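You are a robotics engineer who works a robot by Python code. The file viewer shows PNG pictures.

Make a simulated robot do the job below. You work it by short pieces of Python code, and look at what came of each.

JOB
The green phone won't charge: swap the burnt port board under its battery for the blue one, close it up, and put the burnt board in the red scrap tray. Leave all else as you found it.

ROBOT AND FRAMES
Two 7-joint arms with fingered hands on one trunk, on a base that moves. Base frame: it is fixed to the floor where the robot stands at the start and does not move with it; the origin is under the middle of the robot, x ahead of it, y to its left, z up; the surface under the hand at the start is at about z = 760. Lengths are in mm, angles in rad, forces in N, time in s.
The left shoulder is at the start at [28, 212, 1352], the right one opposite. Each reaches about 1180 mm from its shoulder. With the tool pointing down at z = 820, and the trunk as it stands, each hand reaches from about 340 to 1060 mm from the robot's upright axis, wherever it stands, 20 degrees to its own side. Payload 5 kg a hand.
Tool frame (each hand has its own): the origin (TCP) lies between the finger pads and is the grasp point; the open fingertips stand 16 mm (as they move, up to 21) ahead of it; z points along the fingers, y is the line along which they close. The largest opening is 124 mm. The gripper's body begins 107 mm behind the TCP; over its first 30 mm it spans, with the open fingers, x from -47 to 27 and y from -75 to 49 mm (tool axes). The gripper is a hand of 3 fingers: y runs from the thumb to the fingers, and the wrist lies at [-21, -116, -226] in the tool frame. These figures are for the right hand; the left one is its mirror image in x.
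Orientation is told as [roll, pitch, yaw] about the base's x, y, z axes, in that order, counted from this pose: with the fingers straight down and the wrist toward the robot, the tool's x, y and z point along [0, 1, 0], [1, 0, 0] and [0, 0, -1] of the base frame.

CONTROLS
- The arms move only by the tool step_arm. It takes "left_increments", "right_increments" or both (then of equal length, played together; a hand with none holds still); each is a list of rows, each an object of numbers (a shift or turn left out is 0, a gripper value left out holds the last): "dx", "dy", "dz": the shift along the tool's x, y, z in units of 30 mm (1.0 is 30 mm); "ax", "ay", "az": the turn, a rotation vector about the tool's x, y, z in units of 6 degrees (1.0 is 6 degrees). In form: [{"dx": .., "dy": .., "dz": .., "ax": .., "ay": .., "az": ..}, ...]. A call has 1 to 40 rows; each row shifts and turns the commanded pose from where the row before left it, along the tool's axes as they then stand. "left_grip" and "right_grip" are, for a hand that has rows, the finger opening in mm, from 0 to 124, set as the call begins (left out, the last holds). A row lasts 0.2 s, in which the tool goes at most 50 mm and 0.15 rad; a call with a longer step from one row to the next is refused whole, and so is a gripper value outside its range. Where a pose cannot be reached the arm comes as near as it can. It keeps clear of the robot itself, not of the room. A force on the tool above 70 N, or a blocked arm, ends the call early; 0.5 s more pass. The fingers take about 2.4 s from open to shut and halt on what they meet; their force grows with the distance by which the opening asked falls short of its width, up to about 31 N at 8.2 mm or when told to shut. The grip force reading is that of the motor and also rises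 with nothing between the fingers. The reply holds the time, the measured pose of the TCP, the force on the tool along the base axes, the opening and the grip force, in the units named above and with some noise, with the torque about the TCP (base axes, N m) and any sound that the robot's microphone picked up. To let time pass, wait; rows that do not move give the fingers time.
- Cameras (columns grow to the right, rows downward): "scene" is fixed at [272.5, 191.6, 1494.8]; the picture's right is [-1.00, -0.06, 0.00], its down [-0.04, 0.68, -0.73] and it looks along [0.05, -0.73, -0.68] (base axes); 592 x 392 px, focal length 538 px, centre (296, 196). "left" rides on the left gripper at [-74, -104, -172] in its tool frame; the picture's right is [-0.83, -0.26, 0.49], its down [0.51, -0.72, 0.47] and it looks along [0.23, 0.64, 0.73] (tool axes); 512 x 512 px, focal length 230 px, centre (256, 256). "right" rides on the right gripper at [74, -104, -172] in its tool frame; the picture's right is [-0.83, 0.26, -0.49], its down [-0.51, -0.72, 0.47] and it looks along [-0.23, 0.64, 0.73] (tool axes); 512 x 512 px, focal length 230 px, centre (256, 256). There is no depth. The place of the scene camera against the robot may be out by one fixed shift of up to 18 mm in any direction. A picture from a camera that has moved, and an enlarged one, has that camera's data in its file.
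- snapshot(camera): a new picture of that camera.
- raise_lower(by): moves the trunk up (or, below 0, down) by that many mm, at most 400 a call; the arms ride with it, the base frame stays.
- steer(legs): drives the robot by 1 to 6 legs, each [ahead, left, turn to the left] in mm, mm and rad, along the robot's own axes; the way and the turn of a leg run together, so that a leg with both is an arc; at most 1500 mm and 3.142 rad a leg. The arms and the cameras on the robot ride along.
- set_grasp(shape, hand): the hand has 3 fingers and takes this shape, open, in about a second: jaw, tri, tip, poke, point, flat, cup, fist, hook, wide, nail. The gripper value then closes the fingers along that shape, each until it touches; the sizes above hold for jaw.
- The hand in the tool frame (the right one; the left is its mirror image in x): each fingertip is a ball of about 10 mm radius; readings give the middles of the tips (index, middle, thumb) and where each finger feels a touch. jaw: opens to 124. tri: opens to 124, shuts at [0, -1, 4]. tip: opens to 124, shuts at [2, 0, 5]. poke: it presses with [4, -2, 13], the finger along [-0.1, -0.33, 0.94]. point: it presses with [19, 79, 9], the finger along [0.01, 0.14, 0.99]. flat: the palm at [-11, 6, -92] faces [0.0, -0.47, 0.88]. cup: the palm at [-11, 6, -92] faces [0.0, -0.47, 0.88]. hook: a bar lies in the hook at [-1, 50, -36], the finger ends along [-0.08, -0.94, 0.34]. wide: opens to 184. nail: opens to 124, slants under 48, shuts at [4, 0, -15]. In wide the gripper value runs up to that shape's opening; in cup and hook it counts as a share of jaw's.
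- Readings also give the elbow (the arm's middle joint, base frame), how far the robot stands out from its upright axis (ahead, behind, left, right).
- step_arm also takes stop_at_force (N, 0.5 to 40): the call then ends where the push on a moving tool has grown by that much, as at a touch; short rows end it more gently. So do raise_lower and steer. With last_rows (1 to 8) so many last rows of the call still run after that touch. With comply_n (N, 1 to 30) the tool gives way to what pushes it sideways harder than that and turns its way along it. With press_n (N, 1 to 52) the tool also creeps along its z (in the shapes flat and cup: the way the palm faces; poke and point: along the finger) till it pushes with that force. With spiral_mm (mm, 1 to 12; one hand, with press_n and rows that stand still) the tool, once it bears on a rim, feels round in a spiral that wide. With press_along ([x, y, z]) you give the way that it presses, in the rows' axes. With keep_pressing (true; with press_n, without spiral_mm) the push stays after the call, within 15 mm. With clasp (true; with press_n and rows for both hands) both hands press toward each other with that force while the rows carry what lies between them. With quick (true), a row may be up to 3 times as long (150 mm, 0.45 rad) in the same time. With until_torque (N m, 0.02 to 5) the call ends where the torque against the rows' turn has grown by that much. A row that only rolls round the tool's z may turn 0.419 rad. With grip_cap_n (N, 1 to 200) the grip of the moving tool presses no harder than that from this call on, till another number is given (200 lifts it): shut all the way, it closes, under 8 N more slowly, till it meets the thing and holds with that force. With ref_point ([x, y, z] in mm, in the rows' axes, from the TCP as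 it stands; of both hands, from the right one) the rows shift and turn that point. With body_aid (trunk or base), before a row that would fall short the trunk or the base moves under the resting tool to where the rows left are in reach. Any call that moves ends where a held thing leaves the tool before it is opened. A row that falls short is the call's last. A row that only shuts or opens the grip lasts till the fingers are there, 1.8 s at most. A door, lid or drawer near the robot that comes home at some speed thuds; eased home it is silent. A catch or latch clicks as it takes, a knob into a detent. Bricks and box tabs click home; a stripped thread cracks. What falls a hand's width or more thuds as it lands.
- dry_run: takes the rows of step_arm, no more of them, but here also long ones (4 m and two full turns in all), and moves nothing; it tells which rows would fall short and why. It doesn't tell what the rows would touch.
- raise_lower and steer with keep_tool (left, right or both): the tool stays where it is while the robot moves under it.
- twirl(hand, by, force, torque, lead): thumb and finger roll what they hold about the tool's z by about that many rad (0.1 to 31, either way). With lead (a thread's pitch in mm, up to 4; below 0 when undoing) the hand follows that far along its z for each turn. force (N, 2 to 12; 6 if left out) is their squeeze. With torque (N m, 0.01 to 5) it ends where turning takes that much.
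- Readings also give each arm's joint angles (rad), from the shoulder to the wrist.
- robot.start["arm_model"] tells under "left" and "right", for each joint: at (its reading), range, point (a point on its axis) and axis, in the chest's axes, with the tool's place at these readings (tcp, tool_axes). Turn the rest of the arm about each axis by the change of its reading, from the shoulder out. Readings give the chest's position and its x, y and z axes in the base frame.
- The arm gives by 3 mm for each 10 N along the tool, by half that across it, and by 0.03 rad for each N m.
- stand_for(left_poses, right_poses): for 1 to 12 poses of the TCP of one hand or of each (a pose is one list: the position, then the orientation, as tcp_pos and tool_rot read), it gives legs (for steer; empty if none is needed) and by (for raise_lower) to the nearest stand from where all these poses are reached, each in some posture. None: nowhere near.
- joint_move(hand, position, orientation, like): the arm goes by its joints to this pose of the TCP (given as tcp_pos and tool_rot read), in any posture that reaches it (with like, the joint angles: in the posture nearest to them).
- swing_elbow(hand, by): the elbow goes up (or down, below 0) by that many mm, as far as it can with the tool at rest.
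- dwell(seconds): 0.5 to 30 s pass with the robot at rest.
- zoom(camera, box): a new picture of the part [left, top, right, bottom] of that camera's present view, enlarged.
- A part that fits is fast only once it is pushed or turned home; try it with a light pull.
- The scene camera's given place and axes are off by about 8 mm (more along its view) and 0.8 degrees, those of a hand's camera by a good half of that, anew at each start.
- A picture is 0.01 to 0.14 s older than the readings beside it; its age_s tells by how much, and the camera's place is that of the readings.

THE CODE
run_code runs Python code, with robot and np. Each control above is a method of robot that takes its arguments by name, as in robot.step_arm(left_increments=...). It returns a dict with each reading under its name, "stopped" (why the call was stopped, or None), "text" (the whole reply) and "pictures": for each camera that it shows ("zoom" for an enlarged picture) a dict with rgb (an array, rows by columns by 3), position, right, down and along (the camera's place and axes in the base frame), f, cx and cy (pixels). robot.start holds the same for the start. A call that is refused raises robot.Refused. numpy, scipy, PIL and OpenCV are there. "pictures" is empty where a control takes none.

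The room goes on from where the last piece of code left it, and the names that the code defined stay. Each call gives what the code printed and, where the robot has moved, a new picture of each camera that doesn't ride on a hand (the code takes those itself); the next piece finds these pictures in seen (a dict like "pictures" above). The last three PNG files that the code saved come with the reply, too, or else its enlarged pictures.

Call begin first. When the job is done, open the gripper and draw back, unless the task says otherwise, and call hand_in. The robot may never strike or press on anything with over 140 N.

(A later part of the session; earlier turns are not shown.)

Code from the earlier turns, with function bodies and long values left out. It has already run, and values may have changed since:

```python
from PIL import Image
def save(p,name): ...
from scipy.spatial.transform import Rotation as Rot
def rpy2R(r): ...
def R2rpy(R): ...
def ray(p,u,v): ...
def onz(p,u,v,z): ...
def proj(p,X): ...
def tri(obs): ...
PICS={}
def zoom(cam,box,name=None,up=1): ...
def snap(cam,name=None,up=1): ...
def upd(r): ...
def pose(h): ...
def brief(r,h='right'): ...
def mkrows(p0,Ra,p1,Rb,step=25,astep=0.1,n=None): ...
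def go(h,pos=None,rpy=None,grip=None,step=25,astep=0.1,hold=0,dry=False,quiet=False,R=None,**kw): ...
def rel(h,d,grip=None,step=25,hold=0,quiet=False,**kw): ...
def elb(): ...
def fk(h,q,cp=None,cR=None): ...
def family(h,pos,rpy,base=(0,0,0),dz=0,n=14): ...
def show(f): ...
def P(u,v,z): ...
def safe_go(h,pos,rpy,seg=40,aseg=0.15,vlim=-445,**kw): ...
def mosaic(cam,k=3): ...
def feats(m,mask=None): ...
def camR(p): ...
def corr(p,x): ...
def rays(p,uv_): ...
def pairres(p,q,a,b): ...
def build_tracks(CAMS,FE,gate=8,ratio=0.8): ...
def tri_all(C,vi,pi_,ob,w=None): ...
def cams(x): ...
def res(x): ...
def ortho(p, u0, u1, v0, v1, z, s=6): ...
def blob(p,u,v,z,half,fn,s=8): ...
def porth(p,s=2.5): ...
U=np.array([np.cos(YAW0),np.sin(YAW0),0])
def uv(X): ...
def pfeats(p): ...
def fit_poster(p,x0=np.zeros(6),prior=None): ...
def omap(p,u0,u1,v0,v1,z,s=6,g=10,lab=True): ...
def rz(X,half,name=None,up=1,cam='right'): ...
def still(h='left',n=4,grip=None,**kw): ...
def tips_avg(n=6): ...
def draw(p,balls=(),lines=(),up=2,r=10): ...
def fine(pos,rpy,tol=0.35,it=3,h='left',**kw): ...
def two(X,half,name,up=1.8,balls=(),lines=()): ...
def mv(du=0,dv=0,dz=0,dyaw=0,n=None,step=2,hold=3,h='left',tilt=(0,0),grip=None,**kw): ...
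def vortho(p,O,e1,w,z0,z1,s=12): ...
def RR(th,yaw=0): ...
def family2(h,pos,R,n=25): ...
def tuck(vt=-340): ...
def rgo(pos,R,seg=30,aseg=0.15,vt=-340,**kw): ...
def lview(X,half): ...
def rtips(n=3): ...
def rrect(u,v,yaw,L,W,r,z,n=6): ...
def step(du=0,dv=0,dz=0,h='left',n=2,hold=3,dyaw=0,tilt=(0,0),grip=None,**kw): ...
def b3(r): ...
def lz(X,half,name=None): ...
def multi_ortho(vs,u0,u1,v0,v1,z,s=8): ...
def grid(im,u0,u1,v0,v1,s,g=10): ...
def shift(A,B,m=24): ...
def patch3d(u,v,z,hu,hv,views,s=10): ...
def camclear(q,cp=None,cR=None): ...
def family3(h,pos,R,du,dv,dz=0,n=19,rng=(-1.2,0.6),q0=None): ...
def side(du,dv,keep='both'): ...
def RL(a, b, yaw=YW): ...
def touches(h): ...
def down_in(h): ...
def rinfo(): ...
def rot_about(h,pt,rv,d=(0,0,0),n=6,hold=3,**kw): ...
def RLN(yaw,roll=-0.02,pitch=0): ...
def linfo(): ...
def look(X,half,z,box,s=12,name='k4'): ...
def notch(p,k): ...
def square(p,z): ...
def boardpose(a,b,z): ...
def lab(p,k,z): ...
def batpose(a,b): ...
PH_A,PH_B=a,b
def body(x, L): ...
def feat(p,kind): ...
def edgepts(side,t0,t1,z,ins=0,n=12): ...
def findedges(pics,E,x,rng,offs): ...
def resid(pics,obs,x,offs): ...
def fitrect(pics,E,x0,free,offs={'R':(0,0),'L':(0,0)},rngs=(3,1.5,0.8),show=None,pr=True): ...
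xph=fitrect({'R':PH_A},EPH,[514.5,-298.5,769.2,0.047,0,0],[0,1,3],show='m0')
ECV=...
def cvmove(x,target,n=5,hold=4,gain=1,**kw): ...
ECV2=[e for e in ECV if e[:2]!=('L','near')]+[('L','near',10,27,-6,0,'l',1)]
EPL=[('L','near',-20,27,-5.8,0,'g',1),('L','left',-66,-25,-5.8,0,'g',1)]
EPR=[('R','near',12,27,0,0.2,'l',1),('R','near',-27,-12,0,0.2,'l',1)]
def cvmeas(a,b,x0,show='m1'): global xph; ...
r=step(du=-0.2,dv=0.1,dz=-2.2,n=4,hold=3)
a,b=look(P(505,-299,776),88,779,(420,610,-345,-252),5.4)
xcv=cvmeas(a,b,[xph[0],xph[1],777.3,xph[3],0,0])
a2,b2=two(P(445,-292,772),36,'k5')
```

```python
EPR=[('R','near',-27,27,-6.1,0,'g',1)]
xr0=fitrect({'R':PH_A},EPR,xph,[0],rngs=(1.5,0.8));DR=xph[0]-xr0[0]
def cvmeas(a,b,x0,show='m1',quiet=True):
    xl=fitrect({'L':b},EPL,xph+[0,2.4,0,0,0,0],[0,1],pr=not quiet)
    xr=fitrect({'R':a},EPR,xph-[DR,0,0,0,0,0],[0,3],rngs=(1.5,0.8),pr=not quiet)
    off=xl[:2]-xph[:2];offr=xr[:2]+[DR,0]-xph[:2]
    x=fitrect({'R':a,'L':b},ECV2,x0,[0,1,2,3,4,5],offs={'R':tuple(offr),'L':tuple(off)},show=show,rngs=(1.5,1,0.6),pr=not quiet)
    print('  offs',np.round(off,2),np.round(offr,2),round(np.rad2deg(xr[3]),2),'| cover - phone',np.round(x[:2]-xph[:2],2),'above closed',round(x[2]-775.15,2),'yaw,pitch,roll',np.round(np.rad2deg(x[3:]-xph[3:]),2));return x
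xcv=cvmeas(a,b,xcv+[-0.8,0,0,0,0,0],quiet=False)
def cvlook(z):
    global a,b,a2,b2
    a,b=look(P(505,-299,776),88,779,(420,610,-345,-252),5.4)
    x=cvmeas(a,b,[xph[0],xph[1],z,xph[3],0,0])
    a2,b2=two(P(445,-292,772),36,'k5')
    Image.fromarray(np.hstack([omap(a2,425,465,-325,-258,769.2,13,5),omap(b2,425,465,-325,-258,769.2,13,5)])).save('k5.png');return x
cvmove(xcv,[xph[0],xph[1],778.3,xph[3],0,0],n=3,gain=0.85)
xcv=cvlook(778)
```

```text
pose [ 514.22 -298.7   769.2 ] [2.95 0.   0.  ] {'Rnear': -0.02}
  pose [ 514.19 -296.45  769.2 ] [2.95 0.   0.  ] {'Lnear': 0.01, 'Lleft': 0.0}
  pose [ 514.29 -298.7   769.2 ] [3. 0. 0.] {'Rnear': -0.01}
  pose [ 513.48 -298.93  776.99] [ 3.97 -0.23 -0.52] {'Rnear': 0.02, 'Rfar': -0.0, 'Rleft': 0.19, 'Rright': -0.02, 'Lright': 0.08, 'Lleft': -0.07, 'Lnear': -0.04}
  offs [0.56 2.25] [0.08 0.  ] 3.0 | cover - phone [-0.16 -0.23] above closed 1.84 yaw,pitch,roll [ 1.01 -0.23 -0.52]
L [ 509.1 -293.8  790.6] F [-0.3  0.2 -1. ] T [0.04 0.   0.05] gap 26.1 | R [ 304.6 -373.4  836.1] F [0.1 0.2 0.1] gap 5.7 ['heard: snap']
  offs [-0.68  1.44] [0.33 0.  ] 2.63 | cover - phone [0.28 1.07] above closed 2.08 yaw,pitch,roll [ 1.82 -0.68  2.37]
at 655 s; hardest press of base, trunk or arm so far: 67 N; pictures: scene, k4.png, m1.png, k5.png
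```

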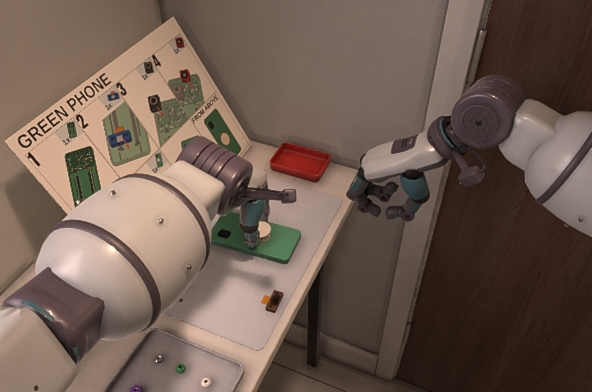

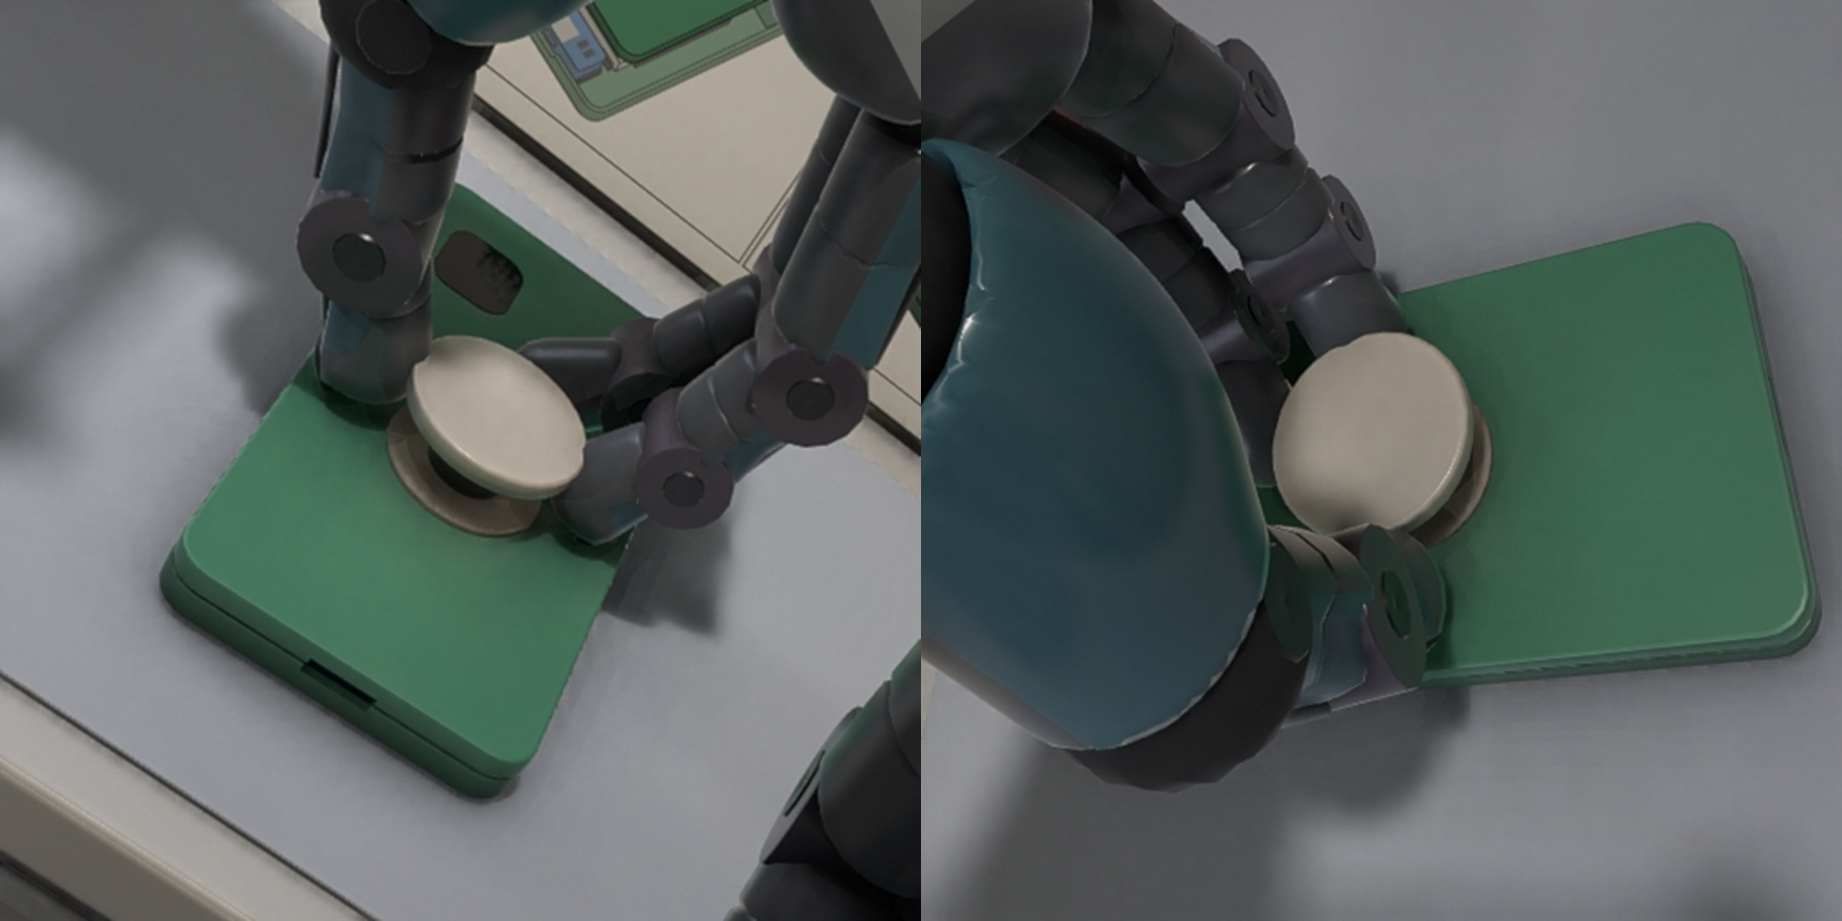

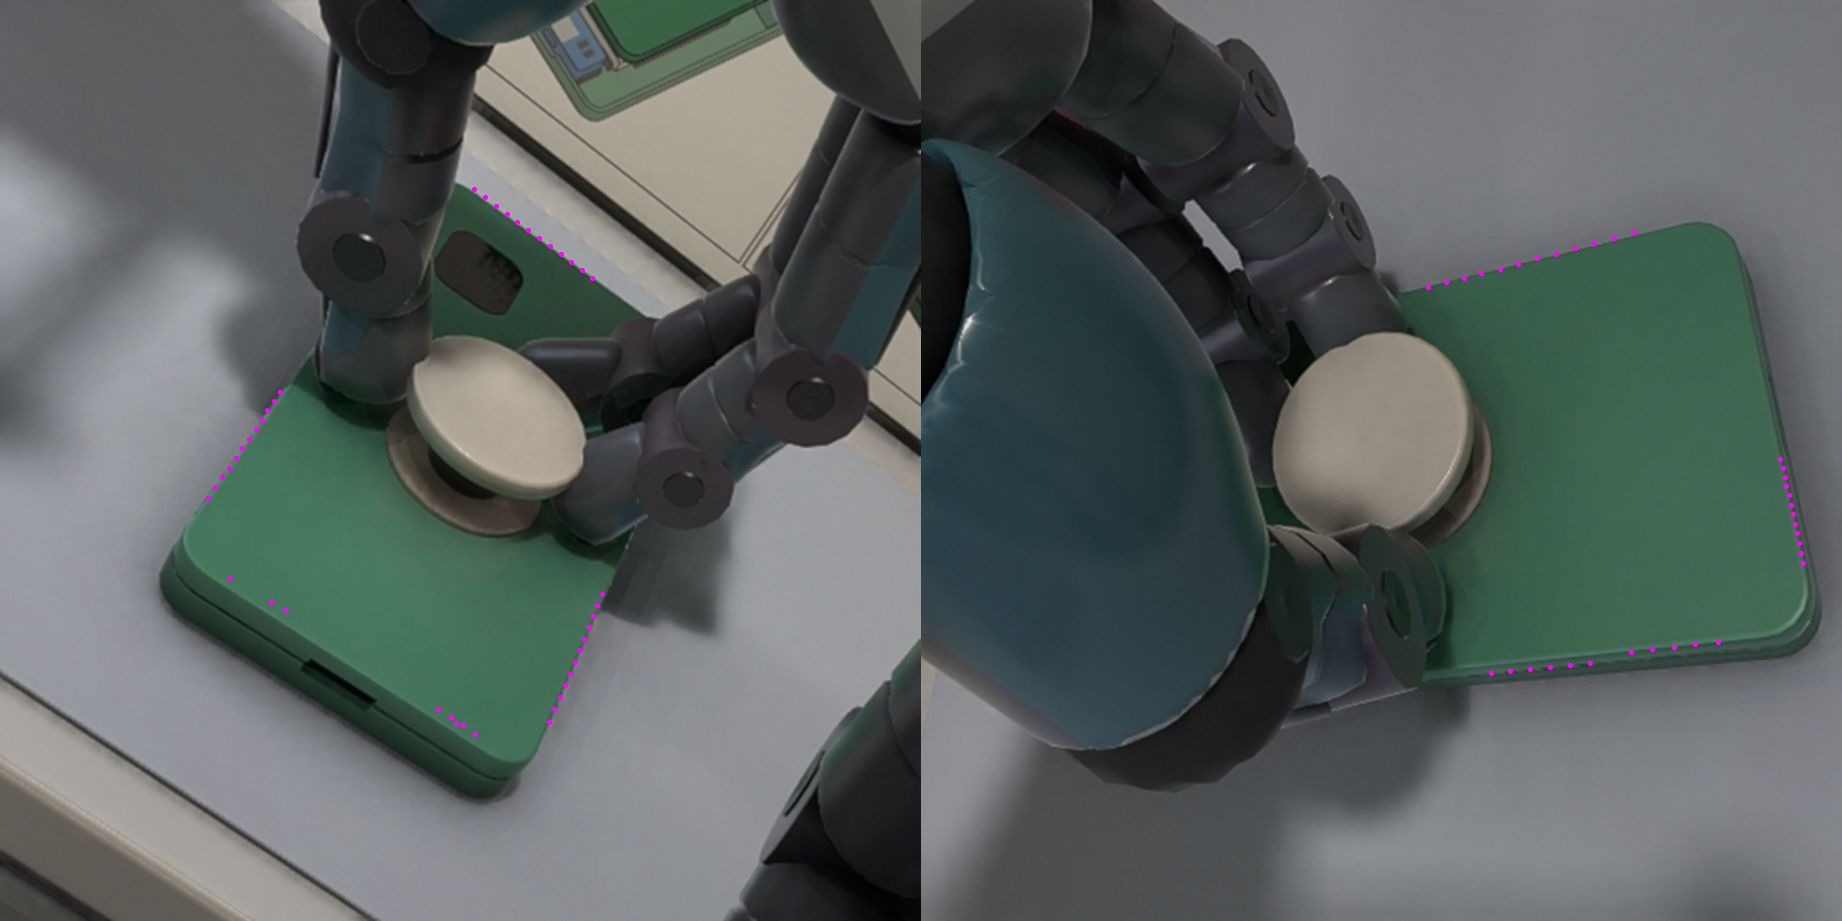

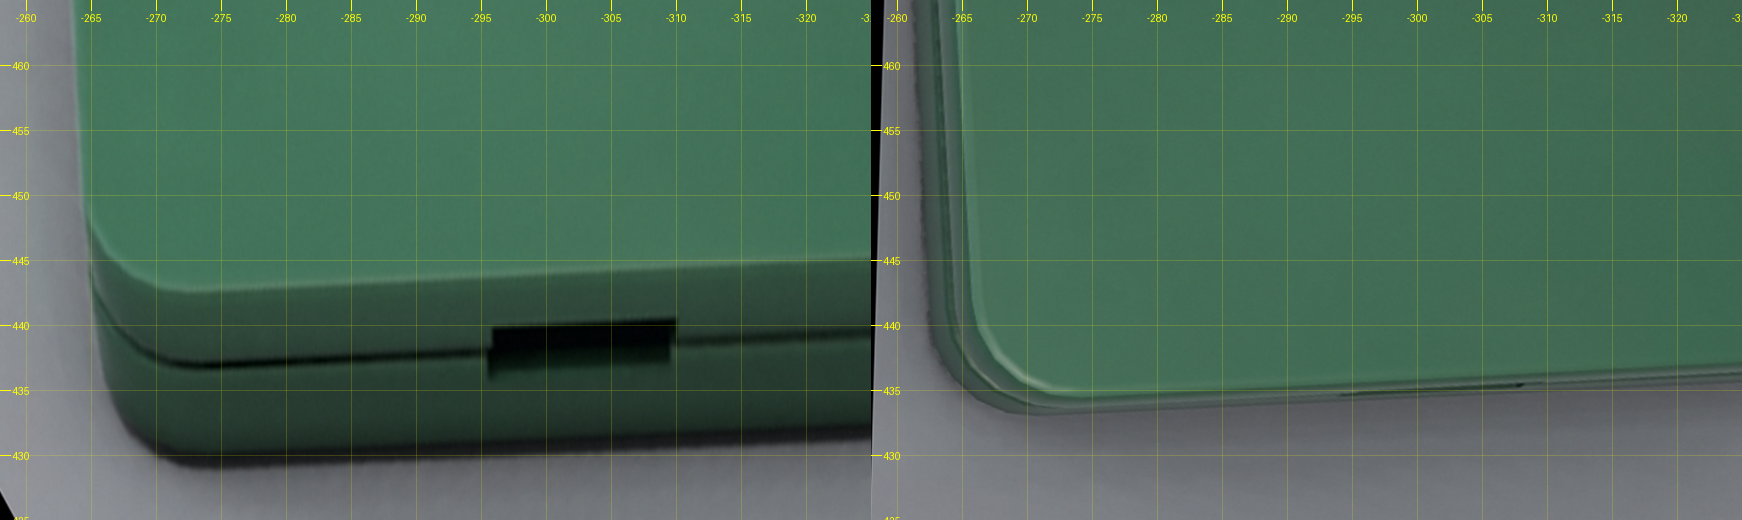

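```python
r=step(dz=-2.5,n=5,hold=2,stop_at_force=4);b3(r)
r=still('left',10,press_n=14,press_along=down_in('left'));b3(r);touches('left')
a2,b2=two(P(445,-292,772),36,'k5')
Image.fromarray(np.hstack([omap(a2,425,465,-325,-258,769.2,13,5),omap(b2,425,465,-325,-258,769.2,13,5)])).save('m0.png')
for i in range(8):
    r=step(dz=1.5,n=2,hold=3);F=b3(r)
    if F[2]<-0.8 and uv(pose('left')[0])[2]>792:break
a,b=two(P(505,-299,776),88,'k4')
a2,b2=rz(P(445,-292,772),36),rz(P(445,-292,772),36,cam='left')
Image.fromarray(np.hstack([omap(a2,425,465,-325,-258,769.2,13,5),omap(b2,425,465,-325,-258,769.2,13,5)])).save('m1.png')
```

```text
L [ 508.5 -293.4  790.8] F [ 0.6 -0.1  2.6] T [ 0.03 -0.08  0.02] gap 26.1 | R [ 304.3 -373.1  835.8] F [-0.4 -0.2  0.1] gap 5.7 []
L [ 508.8 -293.8  790.6] F [-1.2  1.7 12.5] T [ 0.15  0.01 -0.05] gap 26.4 | R [ 305.  -373.2  834.9] F [-0.   0.1 -0.3] gap 5.7 []
left touch [array([ 507. , -317.7,  784.9]), array([ 523.8, -299.9,  782. ]), array([ 497.4, -275.1,  783.9])]
L [ 509.2 -293.1  789.9] F [-0.2  2.2 11.4] T [0.16 0.   0.01] gap 26.1 | R [ 305.3 -373.2  835. ] F [ 0.1 -0.3  0. ] gap 5.7 []
L [ 509.2 -292.9  790. ] F [-1.2  0.6  7. ] T [ 0.05 -0.05  0.  ] gap 26.1 | R [ 305.3 -372.1  836.4] F [-0.4 -0.2  0.2] gap 5.7 []
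L [ 509.4 -293.   790. ] F [-2.1  0.5  5.3] T [ 0.07  0.01 -0.01] gap 26.1 | R [ 305.3 -372.2  836.3] F [ 0.2  0.1 -0. ] gap 5.7 []
L [ 509.3 -292.9  790.1] F [-0.9  0.1  1.6] T [ 0.06 -0.05 -0.01] gap 26.0 | R [ 305.6 -372.3  836.1] F [ 0.  -0.2  0.1] gap 5.7 []
L [ 509.8 -291.7  790.9] F [-0.6 -0.3 -0.3] T [ 0.05 -0.11 -0.02] gap 26.0 | R [ 305.6 -372.4  835.9] F [ 0.1  0.1 -0.1] gap 5.7 []
L [ 509.3 -292.6  791.3] F [-0.1  0.1 -1.1] T [ 0.04 -0.03  0.01] gap 25.7 | R [ 305.8 -372.8  835.3] F [-0.1 -0.2  0.4] gap 5.7 []
L [ 509.3 -293.4  792.8] F [-0.2 -0.  -1.3] T [ 0.01 -0.06  0.03] gap 25.1 | R [ 305.7 -372.8  835.2] F [ 0.4 -0.   0.4] gap 5.7 []
at 666 s; hardest press of base, trunk or arm so far: 67 N; pictures: scene, m0.png, k4.png, m1.png
```

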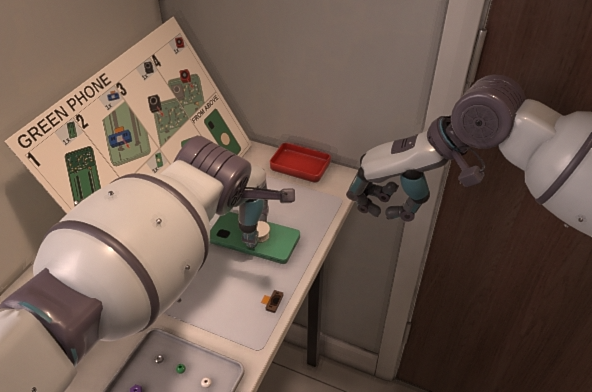

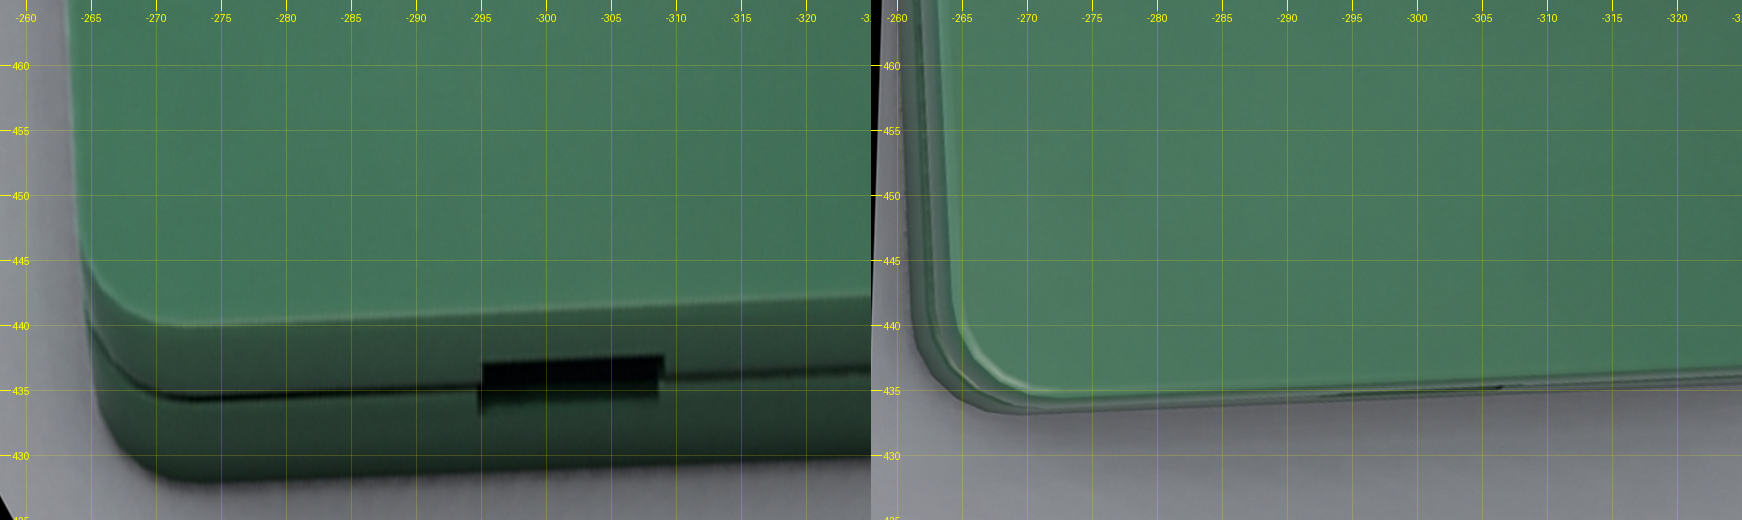

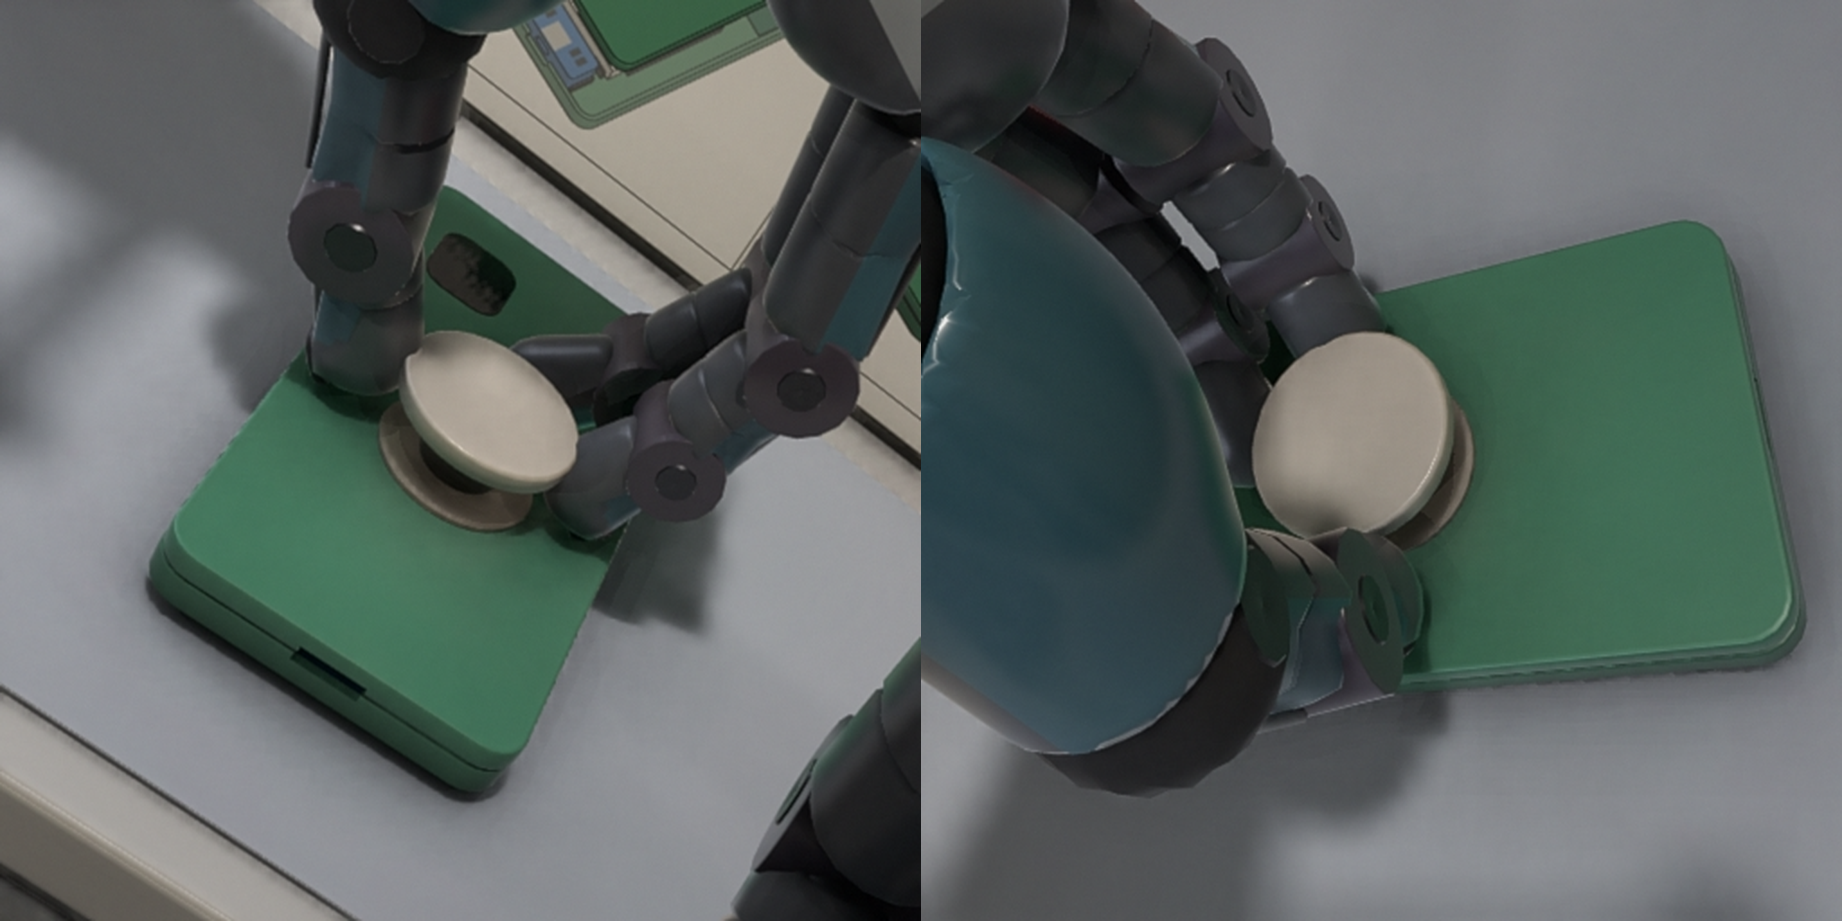

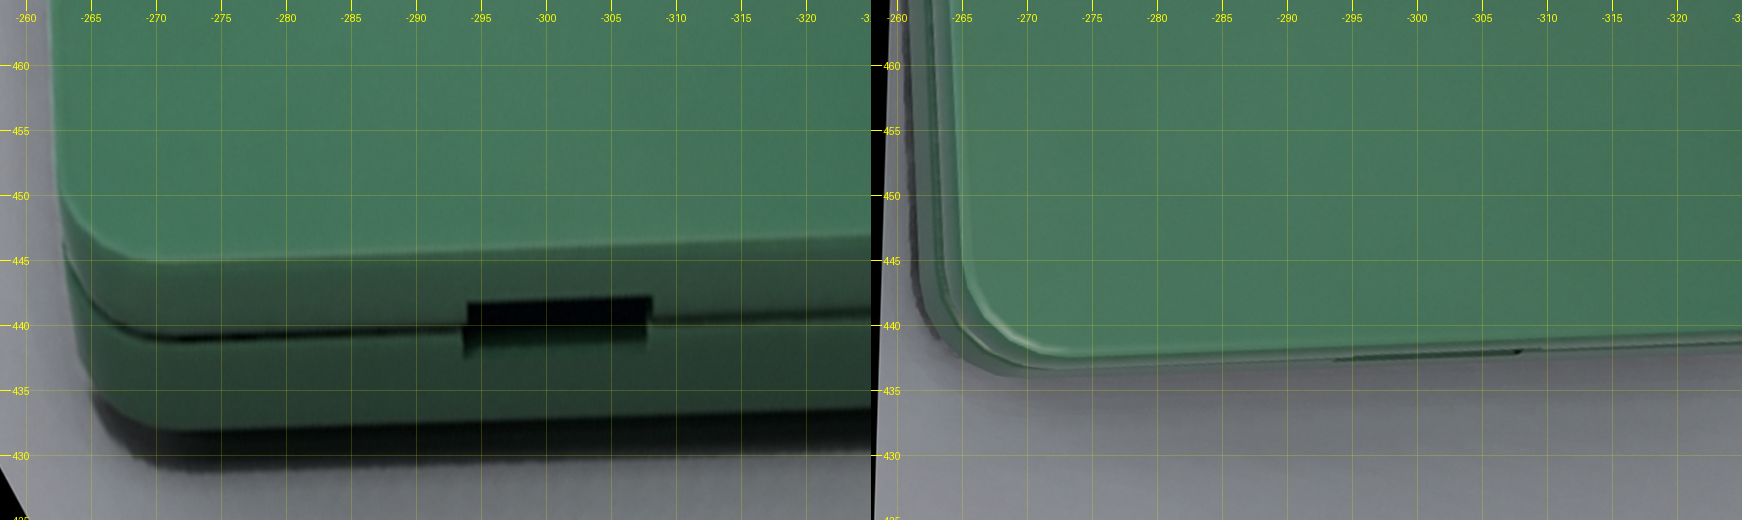

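```python
r=step(du=-0.5,dv=-1,dz=-7,n=10,hold=0,stop_at_force=2.5);b3(r)
r=still('left',3);F=b3(r)
if F[2]<0.0:
    r=step(dz=-1.2,n=2,hold=3);F=b3(r)
r=still('left',7,grip=54);b3(r);touches('left')
r=step(dz=12,n=4,hold=0);b3(r)
r=step(dz=45,n=4,hold=3);b3(r)
a,b=two(P(510,-299,776),92,'k4')
a2=rz(P(445,-298,772),42)
Image.fromarray(np.hstack([omap(PICS['k1R'],423,455,-345,-258,769.2,10,5),omap(a2,423,455,-345,-258,769.2,10,5)])).save('m1.png')
sp=snap('scene');c=proj(sp,P(514,-299,770)).round().astype(int);z=zoom('scene',[int(c[0]-52),int(c[1]-36),int(c[0]+52),int(c[1]+33)]);Image.fromarray(draw(z,up=2.4)).save('m0.png')
```

```text
L [ 509.8 -293.5  791.8] F [0.5 0.2 0.6] T [-0.07 -0.12 -0.01] gap 25.2 | R [ 305.5 -372.8  835. ] F [-0.2 -0.1  0.3] gap 5.7 ['stopped in row 8 (left hand): the force on the tool changed by as much as was asked; the commanded pose now li']
L [ 509.8 -293.5  791.8] F [-0.1 -0.1  0.3] T [-0.06 -0.1   0.01] gap 25.2 | R [ 305.6 -372.7  835.2] F [-0.2  0.2 -0. ] gap 5.7 []
L [ 509.3 -294.   791.5] F [ 0.2 -0.4  1.4] T [-0.09 -0.08 -0.07] gap 54.6 | R [ 305.4 -372.7  835.1] F [0.  0.1 0.1] gap 5.7 []
left touch [None, array([ 538. , -321.1,  774.5]), None]
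L [ 508.3 -292.4  801.2] F [-0.1 -0.7  0.4] T [-0.    0.03 -0.02] gap 54.2 | R [ 305.7 -372.8  835.3] F [0.9 0.3 0.7] gap 5.7 []
L [ 509.4 -293.5  846.1] F [ 0.4 -0.   0.3] T [ 0.03 -0.01  0.  ] gap 54.2 | R [ 305.6 -372.7  835.2] F [-0.1 -0.1  0.2] gap 5.7 []
at 674 s; hardest press of base, trunk or arm so far: 67 N; pictures: scene, k4.png, m1.png, m0.png
```

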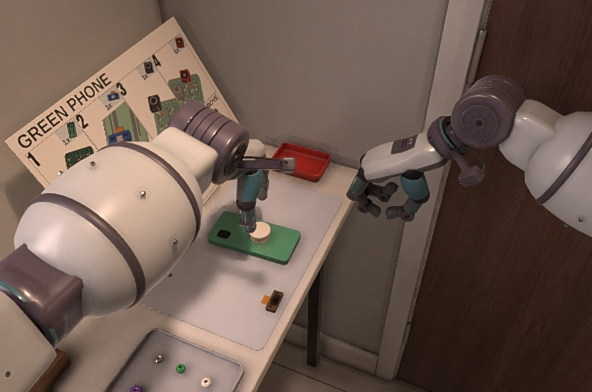

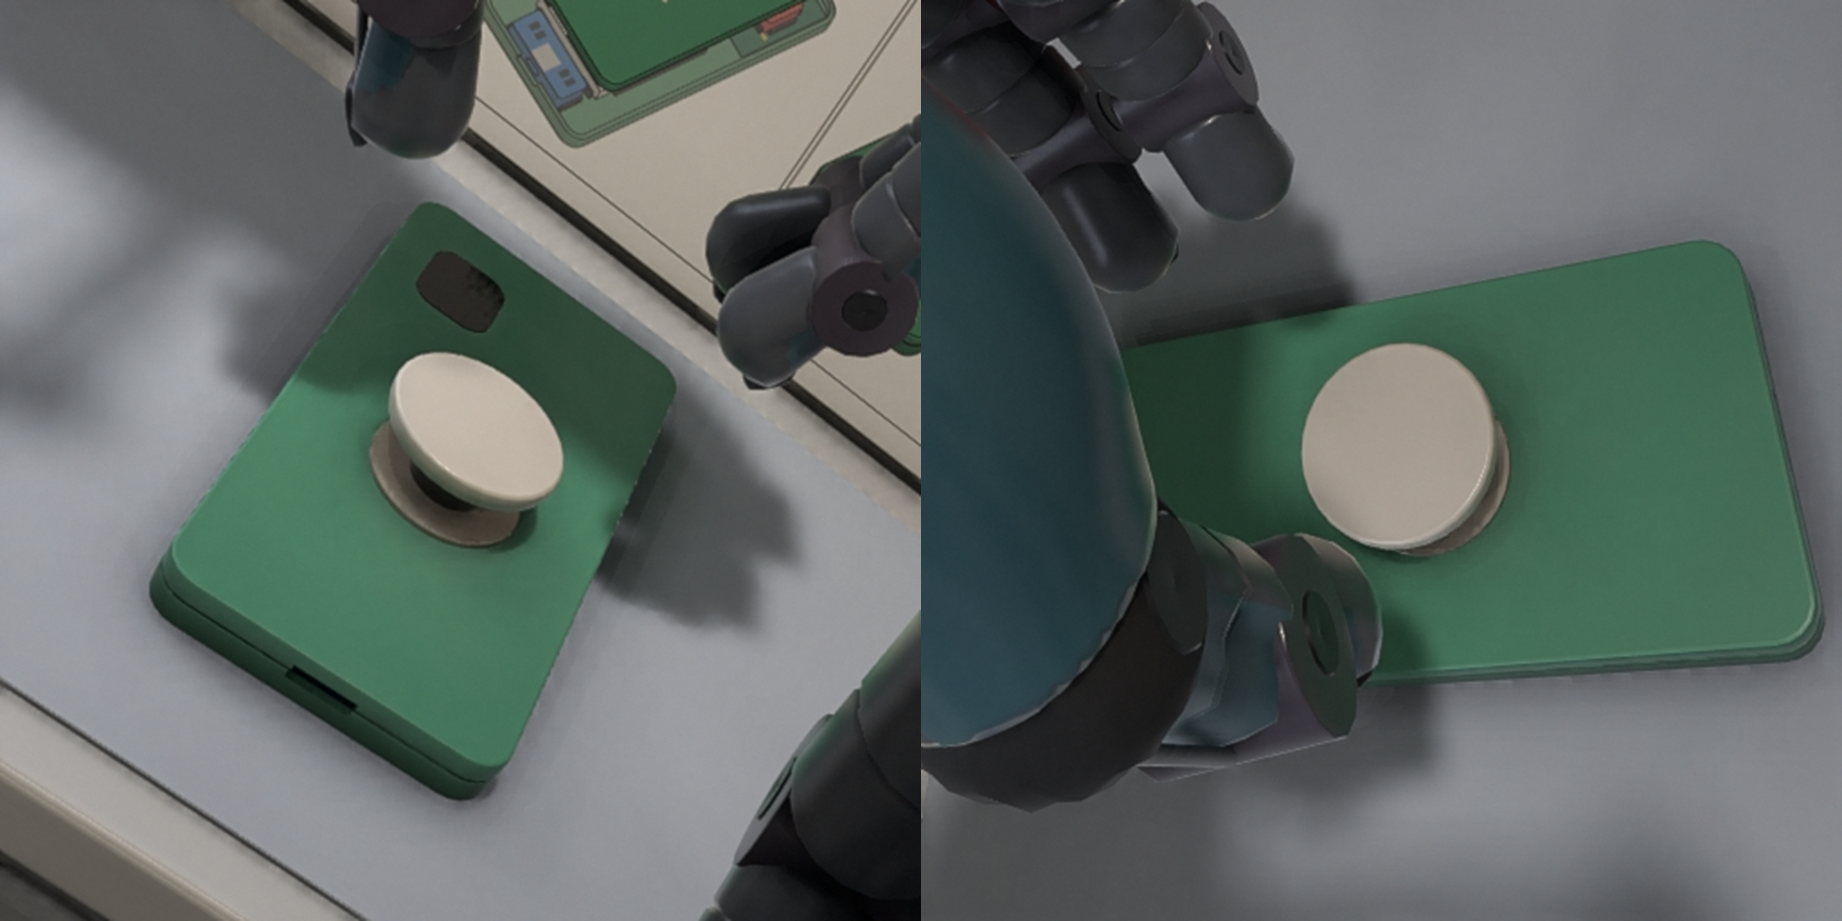

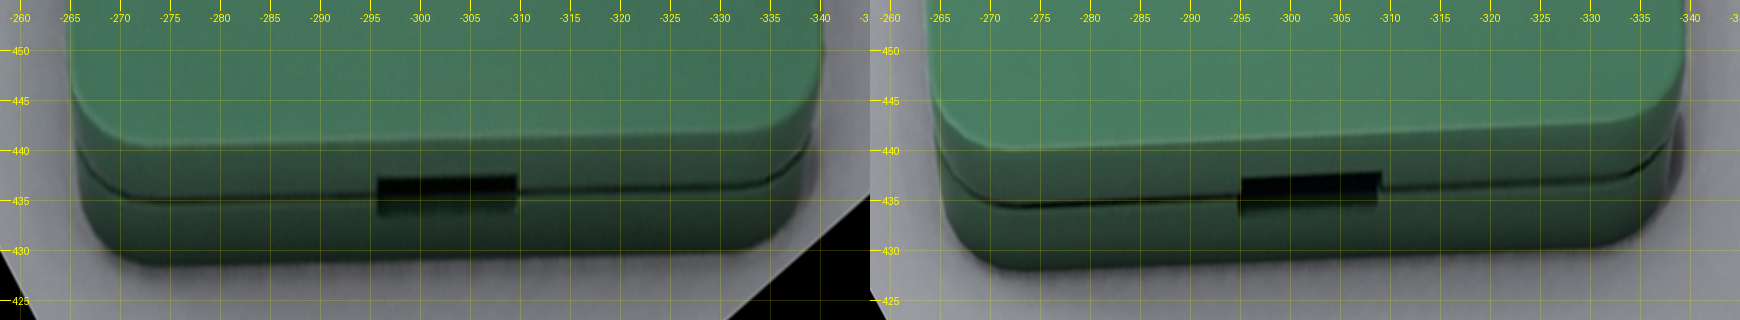

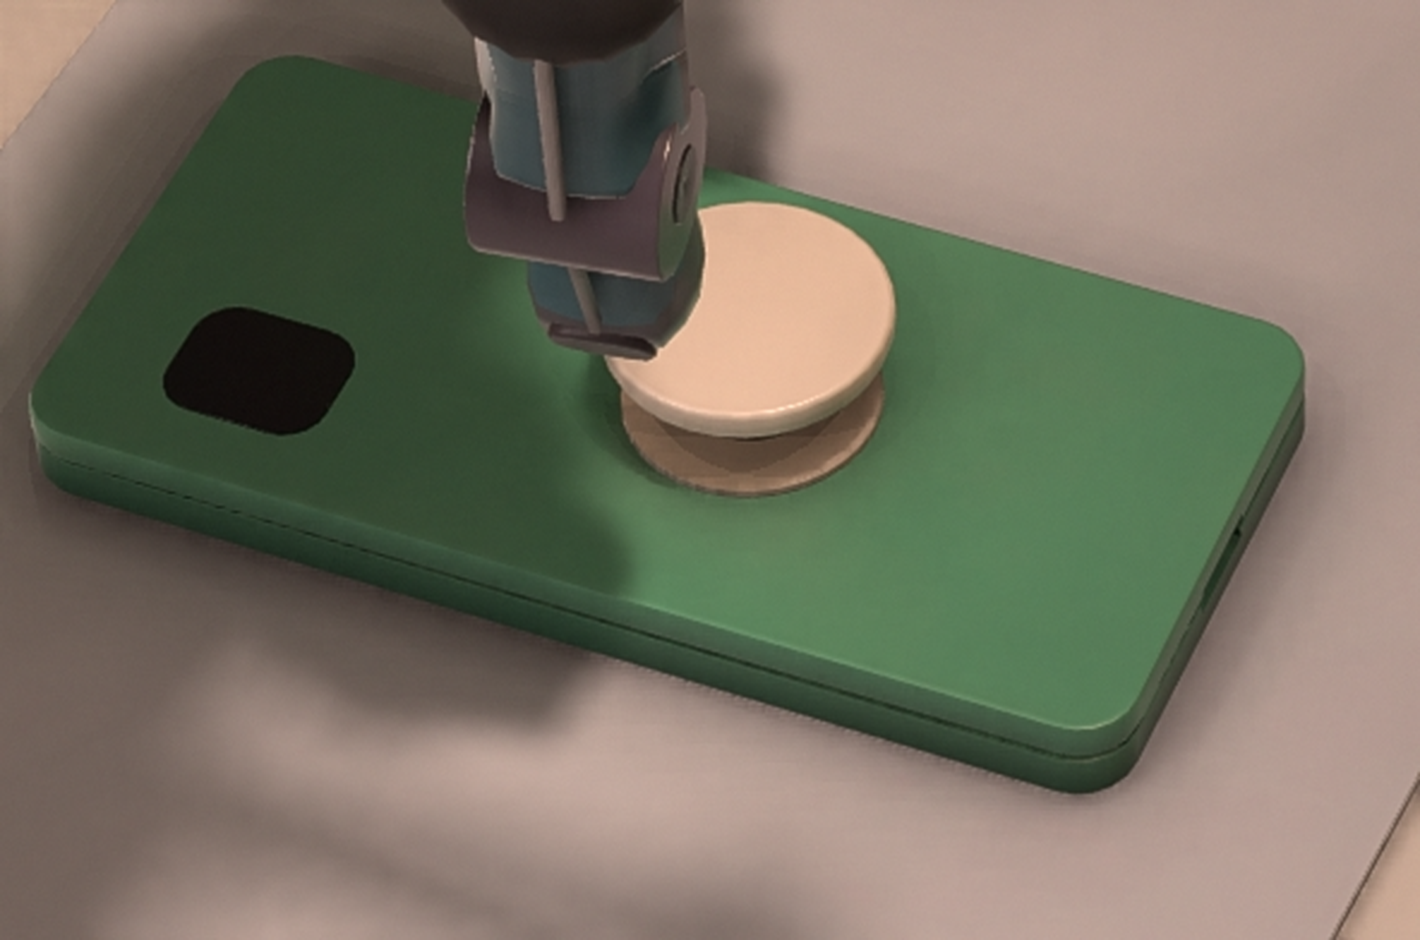

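```python
r=upd(robot.set_grasp(shape='nail',hand='left'));b3(r)
r=still('left',8,grip=40,grip_cap_n=200);b3(r)
r=go('left',P(424,-190,812),R=RLN(0.03,pitch=0.2),hold=3,quiet=True,step=16,astep=0.06);b3(r);linfo()
a,b=look(P(428,-190,768),40,770,(405,460,-225,-155),11)
def RT(psi,t): return Rot.from_rotvec(-U*t).as_matrix()@RLN(psi)
r=go('left',P(517,-510,765),R=RT(1.4,0.35),dry=True)
```

```text
L [ 509.3 -293.6  846.2] F [-0.5 -0.3  0. ] T [ 0.02  0.02 -0.02] gap 118.1 | R [ 305.6 -372.7  835.2] F [-0.1  0.5  0.2] gap 5.7 []
L [ 509.4 -293.5  846.1] F [-0.1 -0.2 -0. ] T [-0.03 -0.01 -0.04] gap 40.0 | R [ 305.6 -372.7  835.2] F [-0.1  0.1 -0. ] gap 5.7 []
L [ 424.1 -190.8  811.1] F [-0.2  0.1  0.3] T [-0.01 -0.01  0.04] gap 40.0 | R [ 305.7 -372.8  835.1] F [ 0.  -0.2 -0. ] gap 5.7 []
left no touch
   tips [array([ 425.1, -220.3,  825.7]), array([ 423.3, -160.6,  827.4])] gf 0.0
left hand would fall short: row 14 (row 14: joint 2 at its end (1 is at the shoulder); short by 16.0 mm and 0.052 rad; the last pose is in reach with the trunk moved by -100.0 mm; with body_aid the robot looks for a place from which the rows are in reach)
left fingertips at the last pose, as now bent (base frame): [[341.0, -666.0, 782.0], [323.0, -622.0, 815.0], [288.0, -636.0, 781.0]]
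at 681 s; hardest press of base, trunk or arm so far: 67 N; pictures: scene, k4.png, m1.png
```

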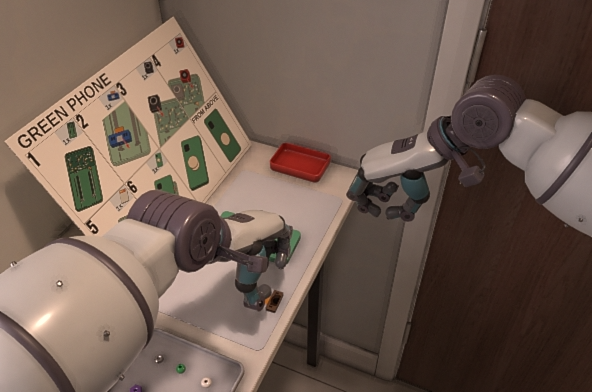

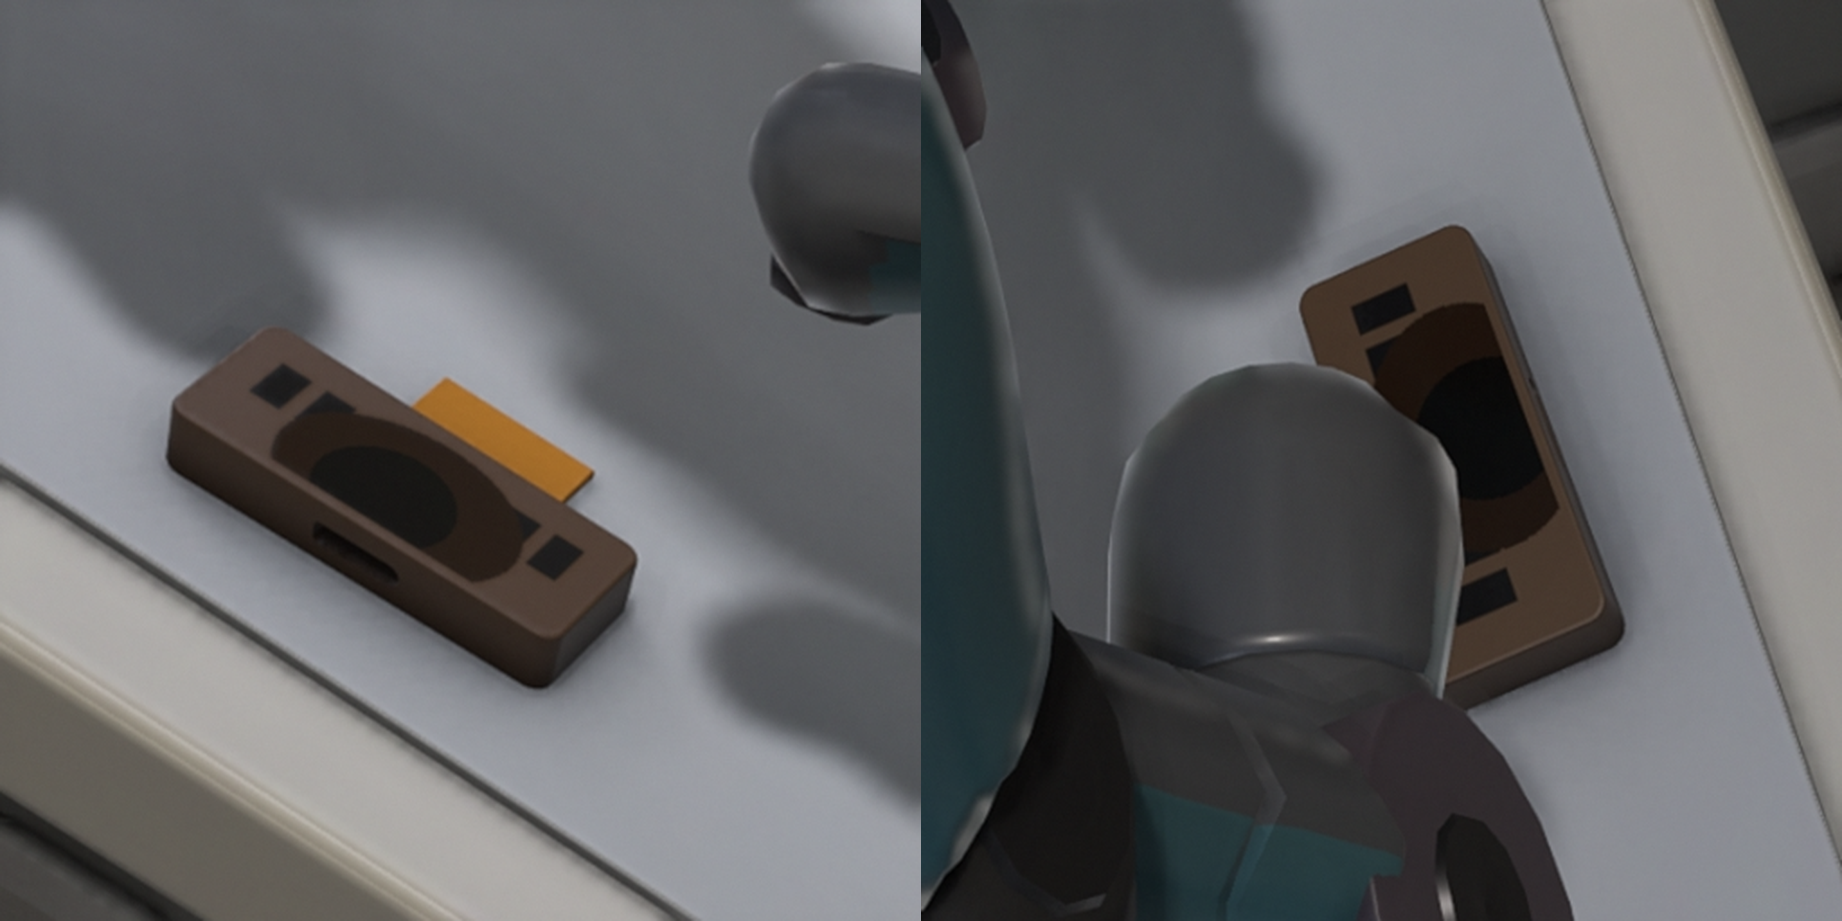

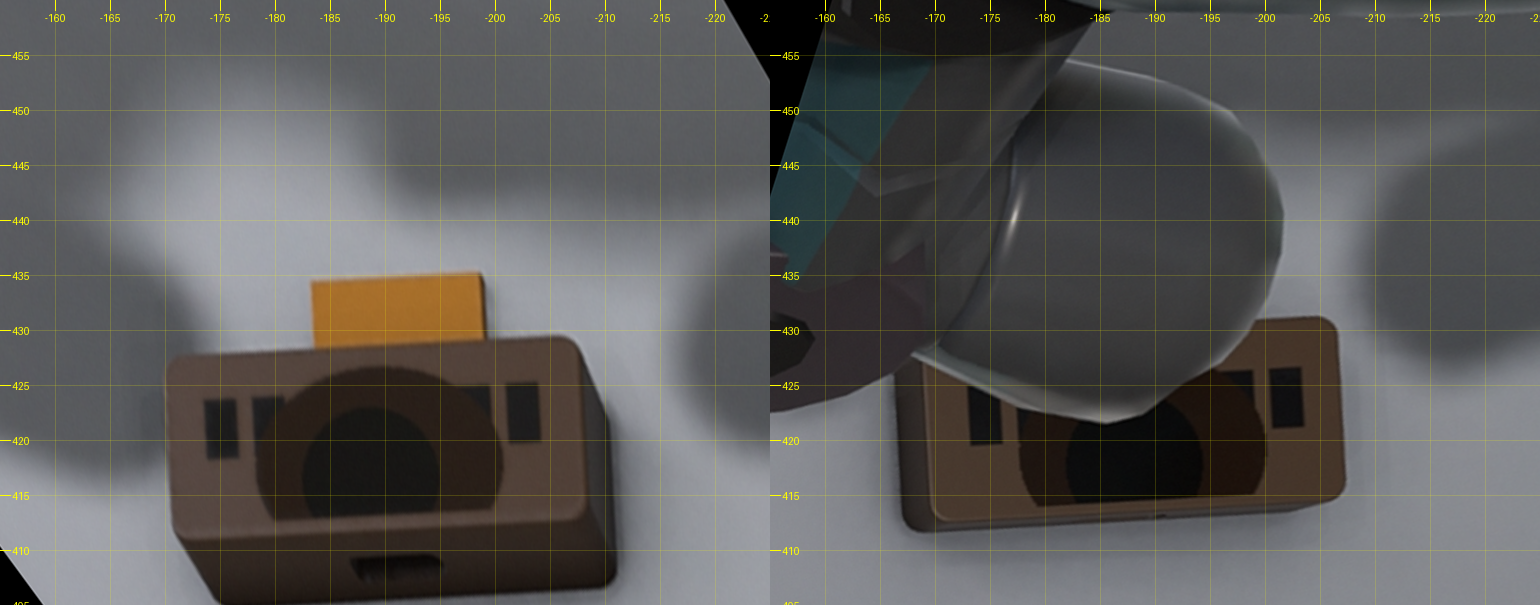

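```python
r=go('left',P(419.8,-189,775),R=RLN(0.055,pitch=0.2),hold=3,quiet=True,step=12);b3(r)
p=uv(pose('left')[0]);r=step(du=419.8-p[0],dv=-189-p[1],dz=767-p[2],n=3,hold=3);b3(r);linfo()
a,b=look(P(424,-189,768),36,770,(400,450,-225,-155),11)
```

```text
L [ 418.9 -188.2  775.7] F [-0.   0.   0.1] T [ 0.02 -0.02 -0.01] gap 40.0 | R [ 305.7 -372.8  835.1] F [-0.3 -0.2 -0.2] gap 5.7 []
L [ 419.5 -189.2  768.7] F [-0.1  0.2  0. ] T [0.05 0.02 0.  ] gap 40.0 | R [ 305.7 -372.8  835.2] F [-0.   0.1 -0.1] gap 5.7 []
left no touch
   tips [array([ 421.1, -218.6,  783.2]), array([ 418.3, -159. ,  785.1])] gf 0.0
at 684 s; hardest press of base, trunk or arm so far: 67 N; pictures: scene, k4.png, m1.png
```

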